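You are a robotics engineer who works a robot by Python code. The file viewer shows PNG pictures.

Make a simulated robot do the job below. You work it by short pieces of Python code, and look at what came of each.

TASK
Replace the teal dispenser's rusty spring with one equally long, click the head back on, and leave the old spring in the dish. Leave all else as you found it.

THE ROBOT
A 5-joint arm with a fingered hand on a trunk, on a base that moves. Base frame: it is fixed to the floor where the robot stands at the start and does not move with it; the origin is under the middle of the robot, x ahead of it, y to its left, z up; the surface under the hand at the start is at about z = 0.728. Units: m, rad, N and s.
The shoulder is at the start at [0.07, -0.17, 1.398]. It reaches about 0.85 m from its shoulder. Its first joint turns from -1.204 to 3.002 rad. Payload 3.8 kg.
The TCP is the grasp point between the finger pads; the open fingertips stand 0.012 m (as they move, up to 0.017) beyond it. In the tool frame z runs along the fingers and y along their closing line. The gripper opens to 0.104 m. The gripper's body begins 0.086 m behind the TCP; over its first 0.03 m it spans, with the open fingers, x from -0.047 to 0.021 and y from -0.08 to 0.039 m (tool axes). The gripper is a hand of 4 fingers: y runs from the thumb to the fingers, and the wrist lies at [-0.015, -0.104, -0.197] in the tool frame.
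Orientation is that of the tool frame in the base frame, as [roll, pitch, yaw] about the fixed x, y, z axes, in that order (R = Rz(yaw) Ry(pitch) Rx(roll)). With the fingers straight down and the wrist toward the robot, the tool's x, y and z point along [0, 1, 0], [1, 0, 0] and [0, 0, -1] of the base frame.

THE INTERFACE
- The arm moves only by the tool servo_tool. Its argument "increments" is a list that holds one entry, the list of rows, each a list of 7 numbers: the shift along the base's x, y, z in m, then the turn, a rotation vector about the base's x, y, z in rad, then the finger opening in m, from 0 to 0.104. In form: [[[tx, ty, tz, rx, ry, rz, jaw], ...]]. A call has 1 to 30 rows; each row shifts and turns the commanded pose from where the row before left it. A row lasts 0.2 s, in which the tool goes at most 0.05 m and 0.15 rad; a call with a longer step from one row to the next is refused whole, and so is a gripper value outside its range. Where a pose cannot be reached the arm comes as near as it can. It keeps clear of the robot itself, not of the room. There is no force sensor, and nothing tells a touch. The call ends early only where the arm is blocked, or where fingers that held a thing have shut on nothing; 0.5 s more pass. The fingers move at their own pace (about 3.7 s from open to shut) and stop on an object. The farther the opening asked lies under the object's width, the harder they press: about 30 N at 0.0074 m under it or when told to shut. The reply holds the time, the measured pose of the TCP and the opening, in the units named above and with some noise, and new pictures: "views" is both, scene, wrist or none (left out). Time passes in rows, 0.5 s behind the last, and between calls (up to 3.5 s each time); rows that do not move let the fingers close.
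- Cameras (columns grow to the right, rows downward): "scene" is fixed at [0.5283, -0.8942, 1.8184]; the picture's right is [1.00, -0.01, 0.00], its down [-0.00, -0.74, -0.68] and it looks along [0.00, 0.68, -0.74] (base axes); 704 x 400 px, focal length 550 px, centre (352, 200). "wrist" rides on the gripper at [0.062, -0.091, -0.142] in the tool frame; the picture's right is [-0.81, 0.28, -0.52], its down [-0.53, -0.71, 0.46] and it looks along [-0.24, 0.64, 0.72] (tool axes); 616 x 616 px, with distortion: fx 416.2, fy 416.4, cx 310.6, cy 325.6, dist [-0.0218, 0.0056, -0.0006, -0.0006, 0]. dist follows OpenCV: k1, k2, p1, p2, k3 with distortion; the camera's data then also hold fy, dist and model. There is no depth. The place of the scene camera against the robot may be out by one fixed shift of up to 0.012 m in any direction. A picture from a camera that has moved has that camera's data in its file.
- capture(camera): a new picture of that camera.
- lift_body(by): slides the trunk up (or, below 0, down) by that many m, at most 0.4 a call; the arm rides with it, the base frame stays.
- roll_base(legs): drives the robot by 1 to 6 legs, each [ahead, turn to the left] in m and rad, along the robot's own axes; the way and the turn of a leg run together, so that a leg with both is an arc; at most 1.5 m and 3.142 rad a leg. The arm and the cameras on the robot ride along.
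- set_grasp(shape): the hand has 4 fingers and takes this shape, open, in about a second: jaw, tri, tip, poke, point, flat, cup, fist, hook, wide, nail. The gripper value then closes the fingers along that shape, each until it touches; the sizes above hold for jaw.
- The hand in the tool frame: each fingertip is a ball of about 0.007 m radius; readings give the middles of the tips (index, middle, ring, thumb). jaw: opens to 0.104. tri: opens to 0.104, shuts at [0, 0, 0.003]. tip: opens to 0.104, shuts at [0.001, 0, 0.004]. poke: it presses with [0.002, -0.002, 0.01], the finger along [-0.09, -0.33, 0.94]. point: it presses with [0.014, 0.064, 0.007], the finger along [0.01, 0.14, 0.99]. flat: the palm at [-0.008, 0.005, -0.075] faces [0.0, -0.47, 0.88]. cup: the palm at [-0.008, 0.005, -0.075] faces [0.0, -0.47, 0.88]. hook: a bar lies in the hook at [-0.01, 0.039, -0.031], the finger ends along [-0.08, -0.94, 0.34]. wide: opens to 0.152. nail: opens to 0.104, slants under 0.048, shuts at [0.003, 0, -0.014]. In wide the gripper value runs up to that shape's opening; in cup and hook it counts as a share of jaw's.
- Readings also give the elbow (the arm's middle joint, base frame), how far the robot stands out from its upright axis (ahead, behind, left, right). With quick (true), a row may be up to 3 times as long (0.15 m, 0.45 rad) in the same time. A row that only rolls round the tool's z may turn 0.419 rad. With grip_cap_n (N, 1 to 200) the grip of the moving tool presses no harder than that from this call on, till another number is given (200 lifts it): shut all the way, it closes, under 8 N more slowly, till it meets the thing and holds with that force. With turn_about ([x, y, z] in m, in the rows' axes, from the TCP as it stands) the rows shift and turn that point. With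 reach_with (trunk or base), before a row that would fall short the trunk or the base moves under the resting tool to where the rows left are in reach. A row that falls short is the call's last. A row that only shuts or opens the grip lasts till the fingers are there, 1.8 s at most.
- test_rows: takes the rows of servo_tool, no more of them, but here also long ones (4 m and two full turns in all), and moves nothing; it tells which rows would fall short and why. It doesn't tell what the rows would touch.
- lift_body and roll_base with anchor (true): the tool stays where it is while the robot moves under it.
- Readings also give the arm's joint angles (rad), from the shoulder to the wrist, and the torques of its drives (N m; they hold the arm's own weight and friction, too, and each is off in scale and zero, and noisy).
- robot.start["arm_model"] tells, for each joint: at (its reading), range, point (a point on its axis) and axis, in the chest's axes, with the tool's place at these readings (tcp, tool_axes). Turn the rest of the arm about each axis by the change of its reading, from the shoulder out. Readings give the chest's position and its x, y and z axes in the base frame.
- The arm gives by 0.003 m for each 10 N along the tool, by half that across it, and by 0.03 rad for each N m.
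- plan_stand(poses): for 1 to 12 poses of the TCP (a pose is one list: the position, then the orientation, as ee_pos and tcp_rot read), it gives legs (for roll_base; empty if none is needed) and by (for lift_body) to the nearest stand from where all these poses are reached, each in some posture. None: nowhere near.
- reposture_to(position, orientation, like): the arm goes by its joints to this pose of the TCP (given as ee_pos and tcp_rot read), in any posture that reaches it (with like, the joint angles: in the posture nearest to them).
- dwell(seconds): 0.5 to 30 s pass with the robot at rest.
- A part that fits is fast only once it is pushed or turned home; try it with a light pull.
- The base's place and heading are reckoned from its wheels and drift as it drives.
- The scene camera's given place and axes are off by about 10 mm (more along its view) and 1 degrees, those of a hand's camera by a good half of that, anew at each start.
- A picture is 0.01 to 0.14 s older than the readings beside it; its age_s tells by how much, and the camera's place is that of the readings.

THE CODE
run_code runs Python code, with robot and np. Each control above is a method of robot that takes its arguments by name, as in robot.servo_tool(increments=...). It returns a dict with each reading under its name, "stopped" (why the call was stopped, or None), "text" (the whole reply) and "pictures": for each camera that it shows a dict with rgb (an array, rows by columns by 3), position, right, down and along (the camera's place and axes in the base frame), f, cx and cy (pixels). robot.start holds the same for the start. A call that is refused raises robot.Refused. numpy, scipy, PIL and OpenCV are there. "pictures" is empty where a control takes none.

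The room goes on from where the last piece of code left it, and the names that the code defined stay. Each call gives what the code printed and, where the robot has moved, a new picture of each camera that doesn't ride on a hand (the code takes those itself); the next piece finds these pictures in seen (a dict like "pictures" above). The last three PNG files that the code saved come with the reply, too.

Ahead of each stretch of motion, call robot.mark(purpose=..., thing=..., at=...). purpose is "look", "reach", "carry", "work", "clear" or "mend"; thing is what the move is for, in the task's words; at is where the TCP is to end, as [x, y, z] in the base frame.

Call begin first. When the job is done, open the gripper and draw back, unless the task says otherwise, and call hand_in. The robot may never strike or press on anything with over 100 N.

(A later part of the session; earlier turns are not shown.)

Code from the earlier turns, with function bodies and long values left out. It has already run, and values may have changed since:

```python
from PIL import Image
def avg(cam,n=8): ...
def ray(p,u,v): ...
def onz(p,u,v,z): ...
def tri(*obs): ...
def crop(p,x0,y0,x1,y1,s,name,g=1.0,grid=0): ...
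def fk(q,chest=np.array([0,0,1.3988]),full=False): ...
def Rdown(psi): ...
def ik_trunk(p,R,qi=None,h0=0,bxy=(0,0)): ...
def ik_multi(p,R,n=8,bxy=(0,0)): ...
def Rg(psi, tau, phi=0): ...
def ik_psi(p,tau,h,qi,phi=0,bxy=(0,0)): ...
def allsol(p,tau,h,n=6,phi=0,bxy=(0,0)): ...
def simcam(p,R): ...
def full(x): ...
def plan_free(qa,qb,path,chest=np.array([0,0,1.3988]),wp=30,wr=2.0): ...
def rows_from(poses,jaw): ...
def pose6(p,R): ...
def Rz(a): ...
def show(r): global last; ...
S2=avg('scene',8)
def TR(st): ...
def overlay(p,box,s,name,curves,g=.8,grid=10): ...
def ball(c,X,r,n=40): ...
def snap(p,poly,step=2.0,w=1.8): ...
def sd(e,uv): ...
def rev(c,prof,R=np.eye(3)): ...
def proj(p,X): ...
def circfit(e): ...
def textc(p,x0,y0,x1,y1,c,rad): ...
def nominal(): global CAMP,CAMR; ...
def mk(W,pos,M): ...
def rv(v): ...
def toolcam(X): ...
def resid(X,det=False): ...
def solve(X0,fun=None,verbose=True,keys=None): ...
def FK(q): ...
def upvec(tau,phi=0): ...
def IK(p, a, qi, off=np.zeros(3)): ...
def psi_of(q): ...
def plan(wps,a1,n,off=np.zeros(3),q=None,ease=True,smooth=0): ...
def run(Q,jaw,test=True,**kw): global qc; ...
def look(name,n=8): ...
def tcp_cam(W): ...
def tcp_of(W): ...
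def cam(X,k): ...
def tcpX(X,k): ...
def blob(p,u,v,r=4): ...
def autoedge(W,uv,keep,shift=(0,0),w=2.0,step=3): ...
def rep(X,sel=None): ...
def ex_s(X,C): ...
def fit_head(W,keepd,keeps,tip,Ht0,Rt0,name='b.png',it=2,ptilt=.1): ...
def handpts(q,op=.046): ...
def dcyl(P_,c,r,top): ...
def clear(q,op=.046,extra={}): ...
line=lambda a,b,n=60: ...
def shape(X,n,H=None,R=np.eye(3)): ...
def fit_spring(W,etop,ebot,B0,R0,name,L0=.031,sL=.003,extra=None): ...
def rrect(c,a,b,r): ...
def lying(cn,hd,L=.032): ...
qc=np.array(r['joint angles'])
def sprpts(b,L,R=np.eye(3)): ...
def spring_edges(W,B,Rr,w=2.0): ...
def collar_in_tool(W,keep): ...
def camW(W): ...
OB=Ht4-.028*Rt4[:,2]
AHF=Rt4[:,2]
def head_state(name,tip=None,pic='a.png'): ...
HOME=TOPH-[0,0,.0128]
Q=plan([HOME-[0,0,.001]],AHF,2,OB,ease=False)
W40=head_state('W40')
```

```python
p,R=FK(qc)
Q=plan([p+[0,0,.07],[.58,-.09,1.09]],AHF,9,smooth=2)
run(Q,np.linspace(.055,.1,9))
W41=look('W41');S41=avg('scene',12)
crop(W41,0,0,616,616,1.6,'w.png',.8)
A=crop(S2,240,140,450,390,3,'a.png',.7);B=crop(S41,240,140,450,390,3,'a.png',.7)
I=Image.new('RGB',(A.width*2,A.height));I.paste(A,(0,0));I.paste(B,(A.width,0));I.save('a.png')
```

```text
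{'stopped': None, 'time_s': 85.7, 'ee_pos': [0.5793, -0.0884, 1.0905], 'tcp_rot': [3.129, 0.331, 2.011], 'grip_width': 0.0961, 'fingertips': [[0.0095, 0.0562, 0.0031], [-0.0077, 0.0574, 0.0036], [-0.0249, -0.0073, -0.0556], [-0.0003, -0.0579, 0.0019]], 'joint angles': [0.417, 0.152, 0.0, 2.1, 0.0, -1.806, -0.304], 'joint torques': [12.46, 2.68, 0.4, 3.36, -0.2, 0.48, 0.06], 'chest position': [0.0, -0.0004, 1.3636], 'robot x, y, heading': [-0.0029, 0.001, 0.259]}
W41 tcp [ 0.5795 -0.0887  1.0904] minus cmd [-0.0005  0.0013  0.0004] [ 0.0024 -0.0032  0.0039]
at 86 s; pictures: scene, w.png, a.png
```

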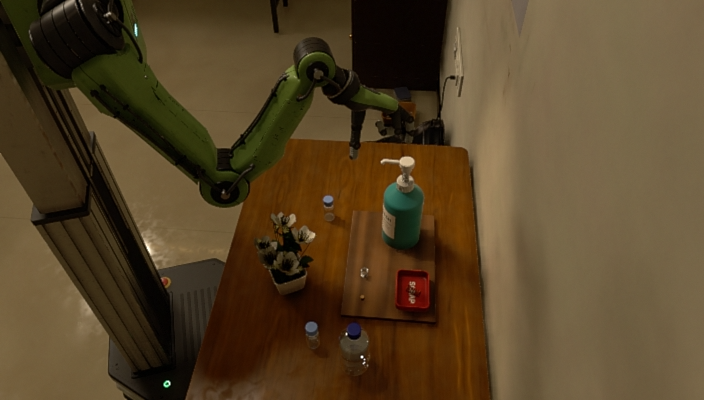

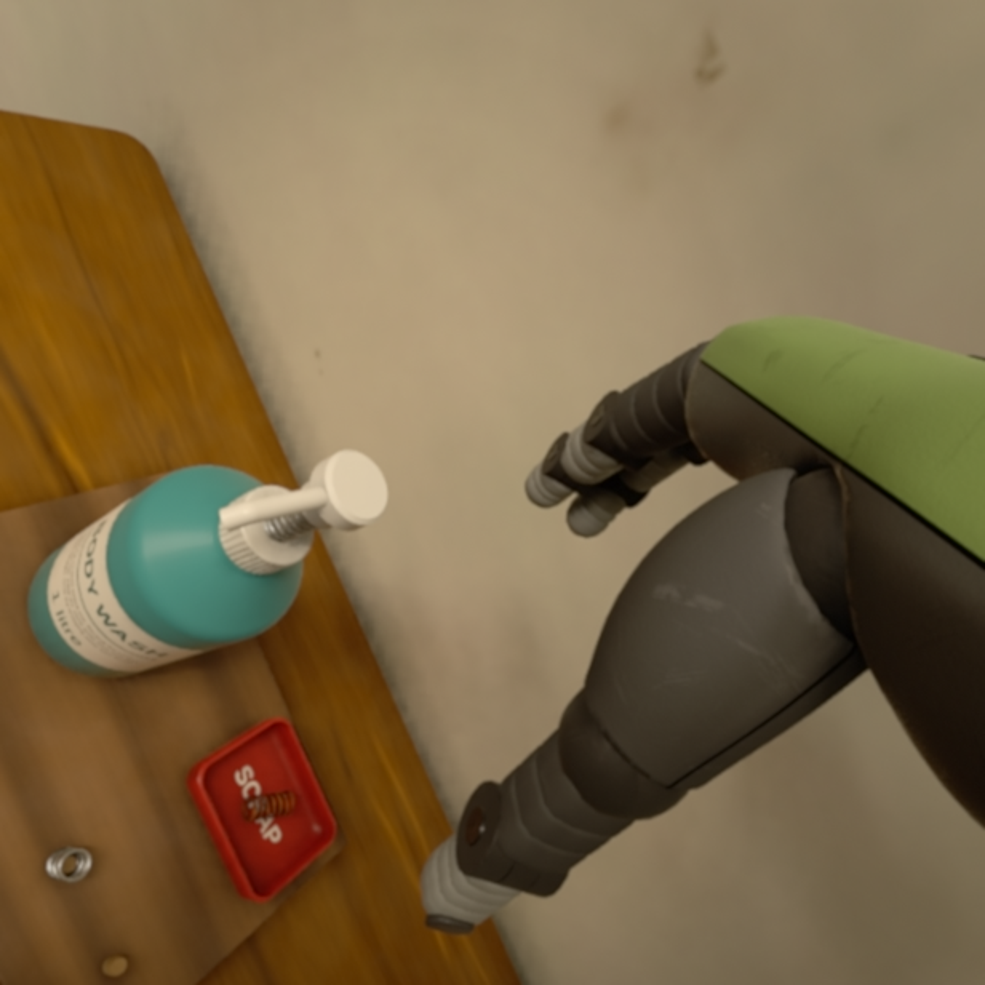

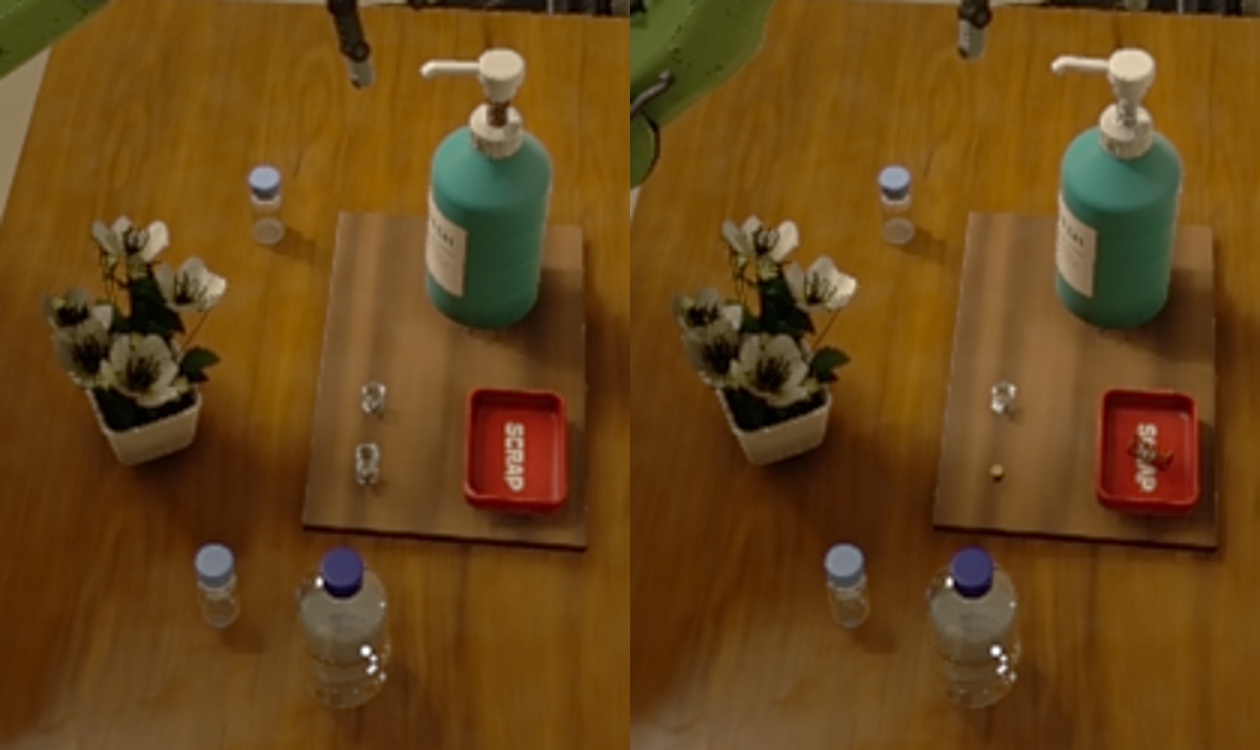

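Request:
hand_in()

```text
Handed in.
```

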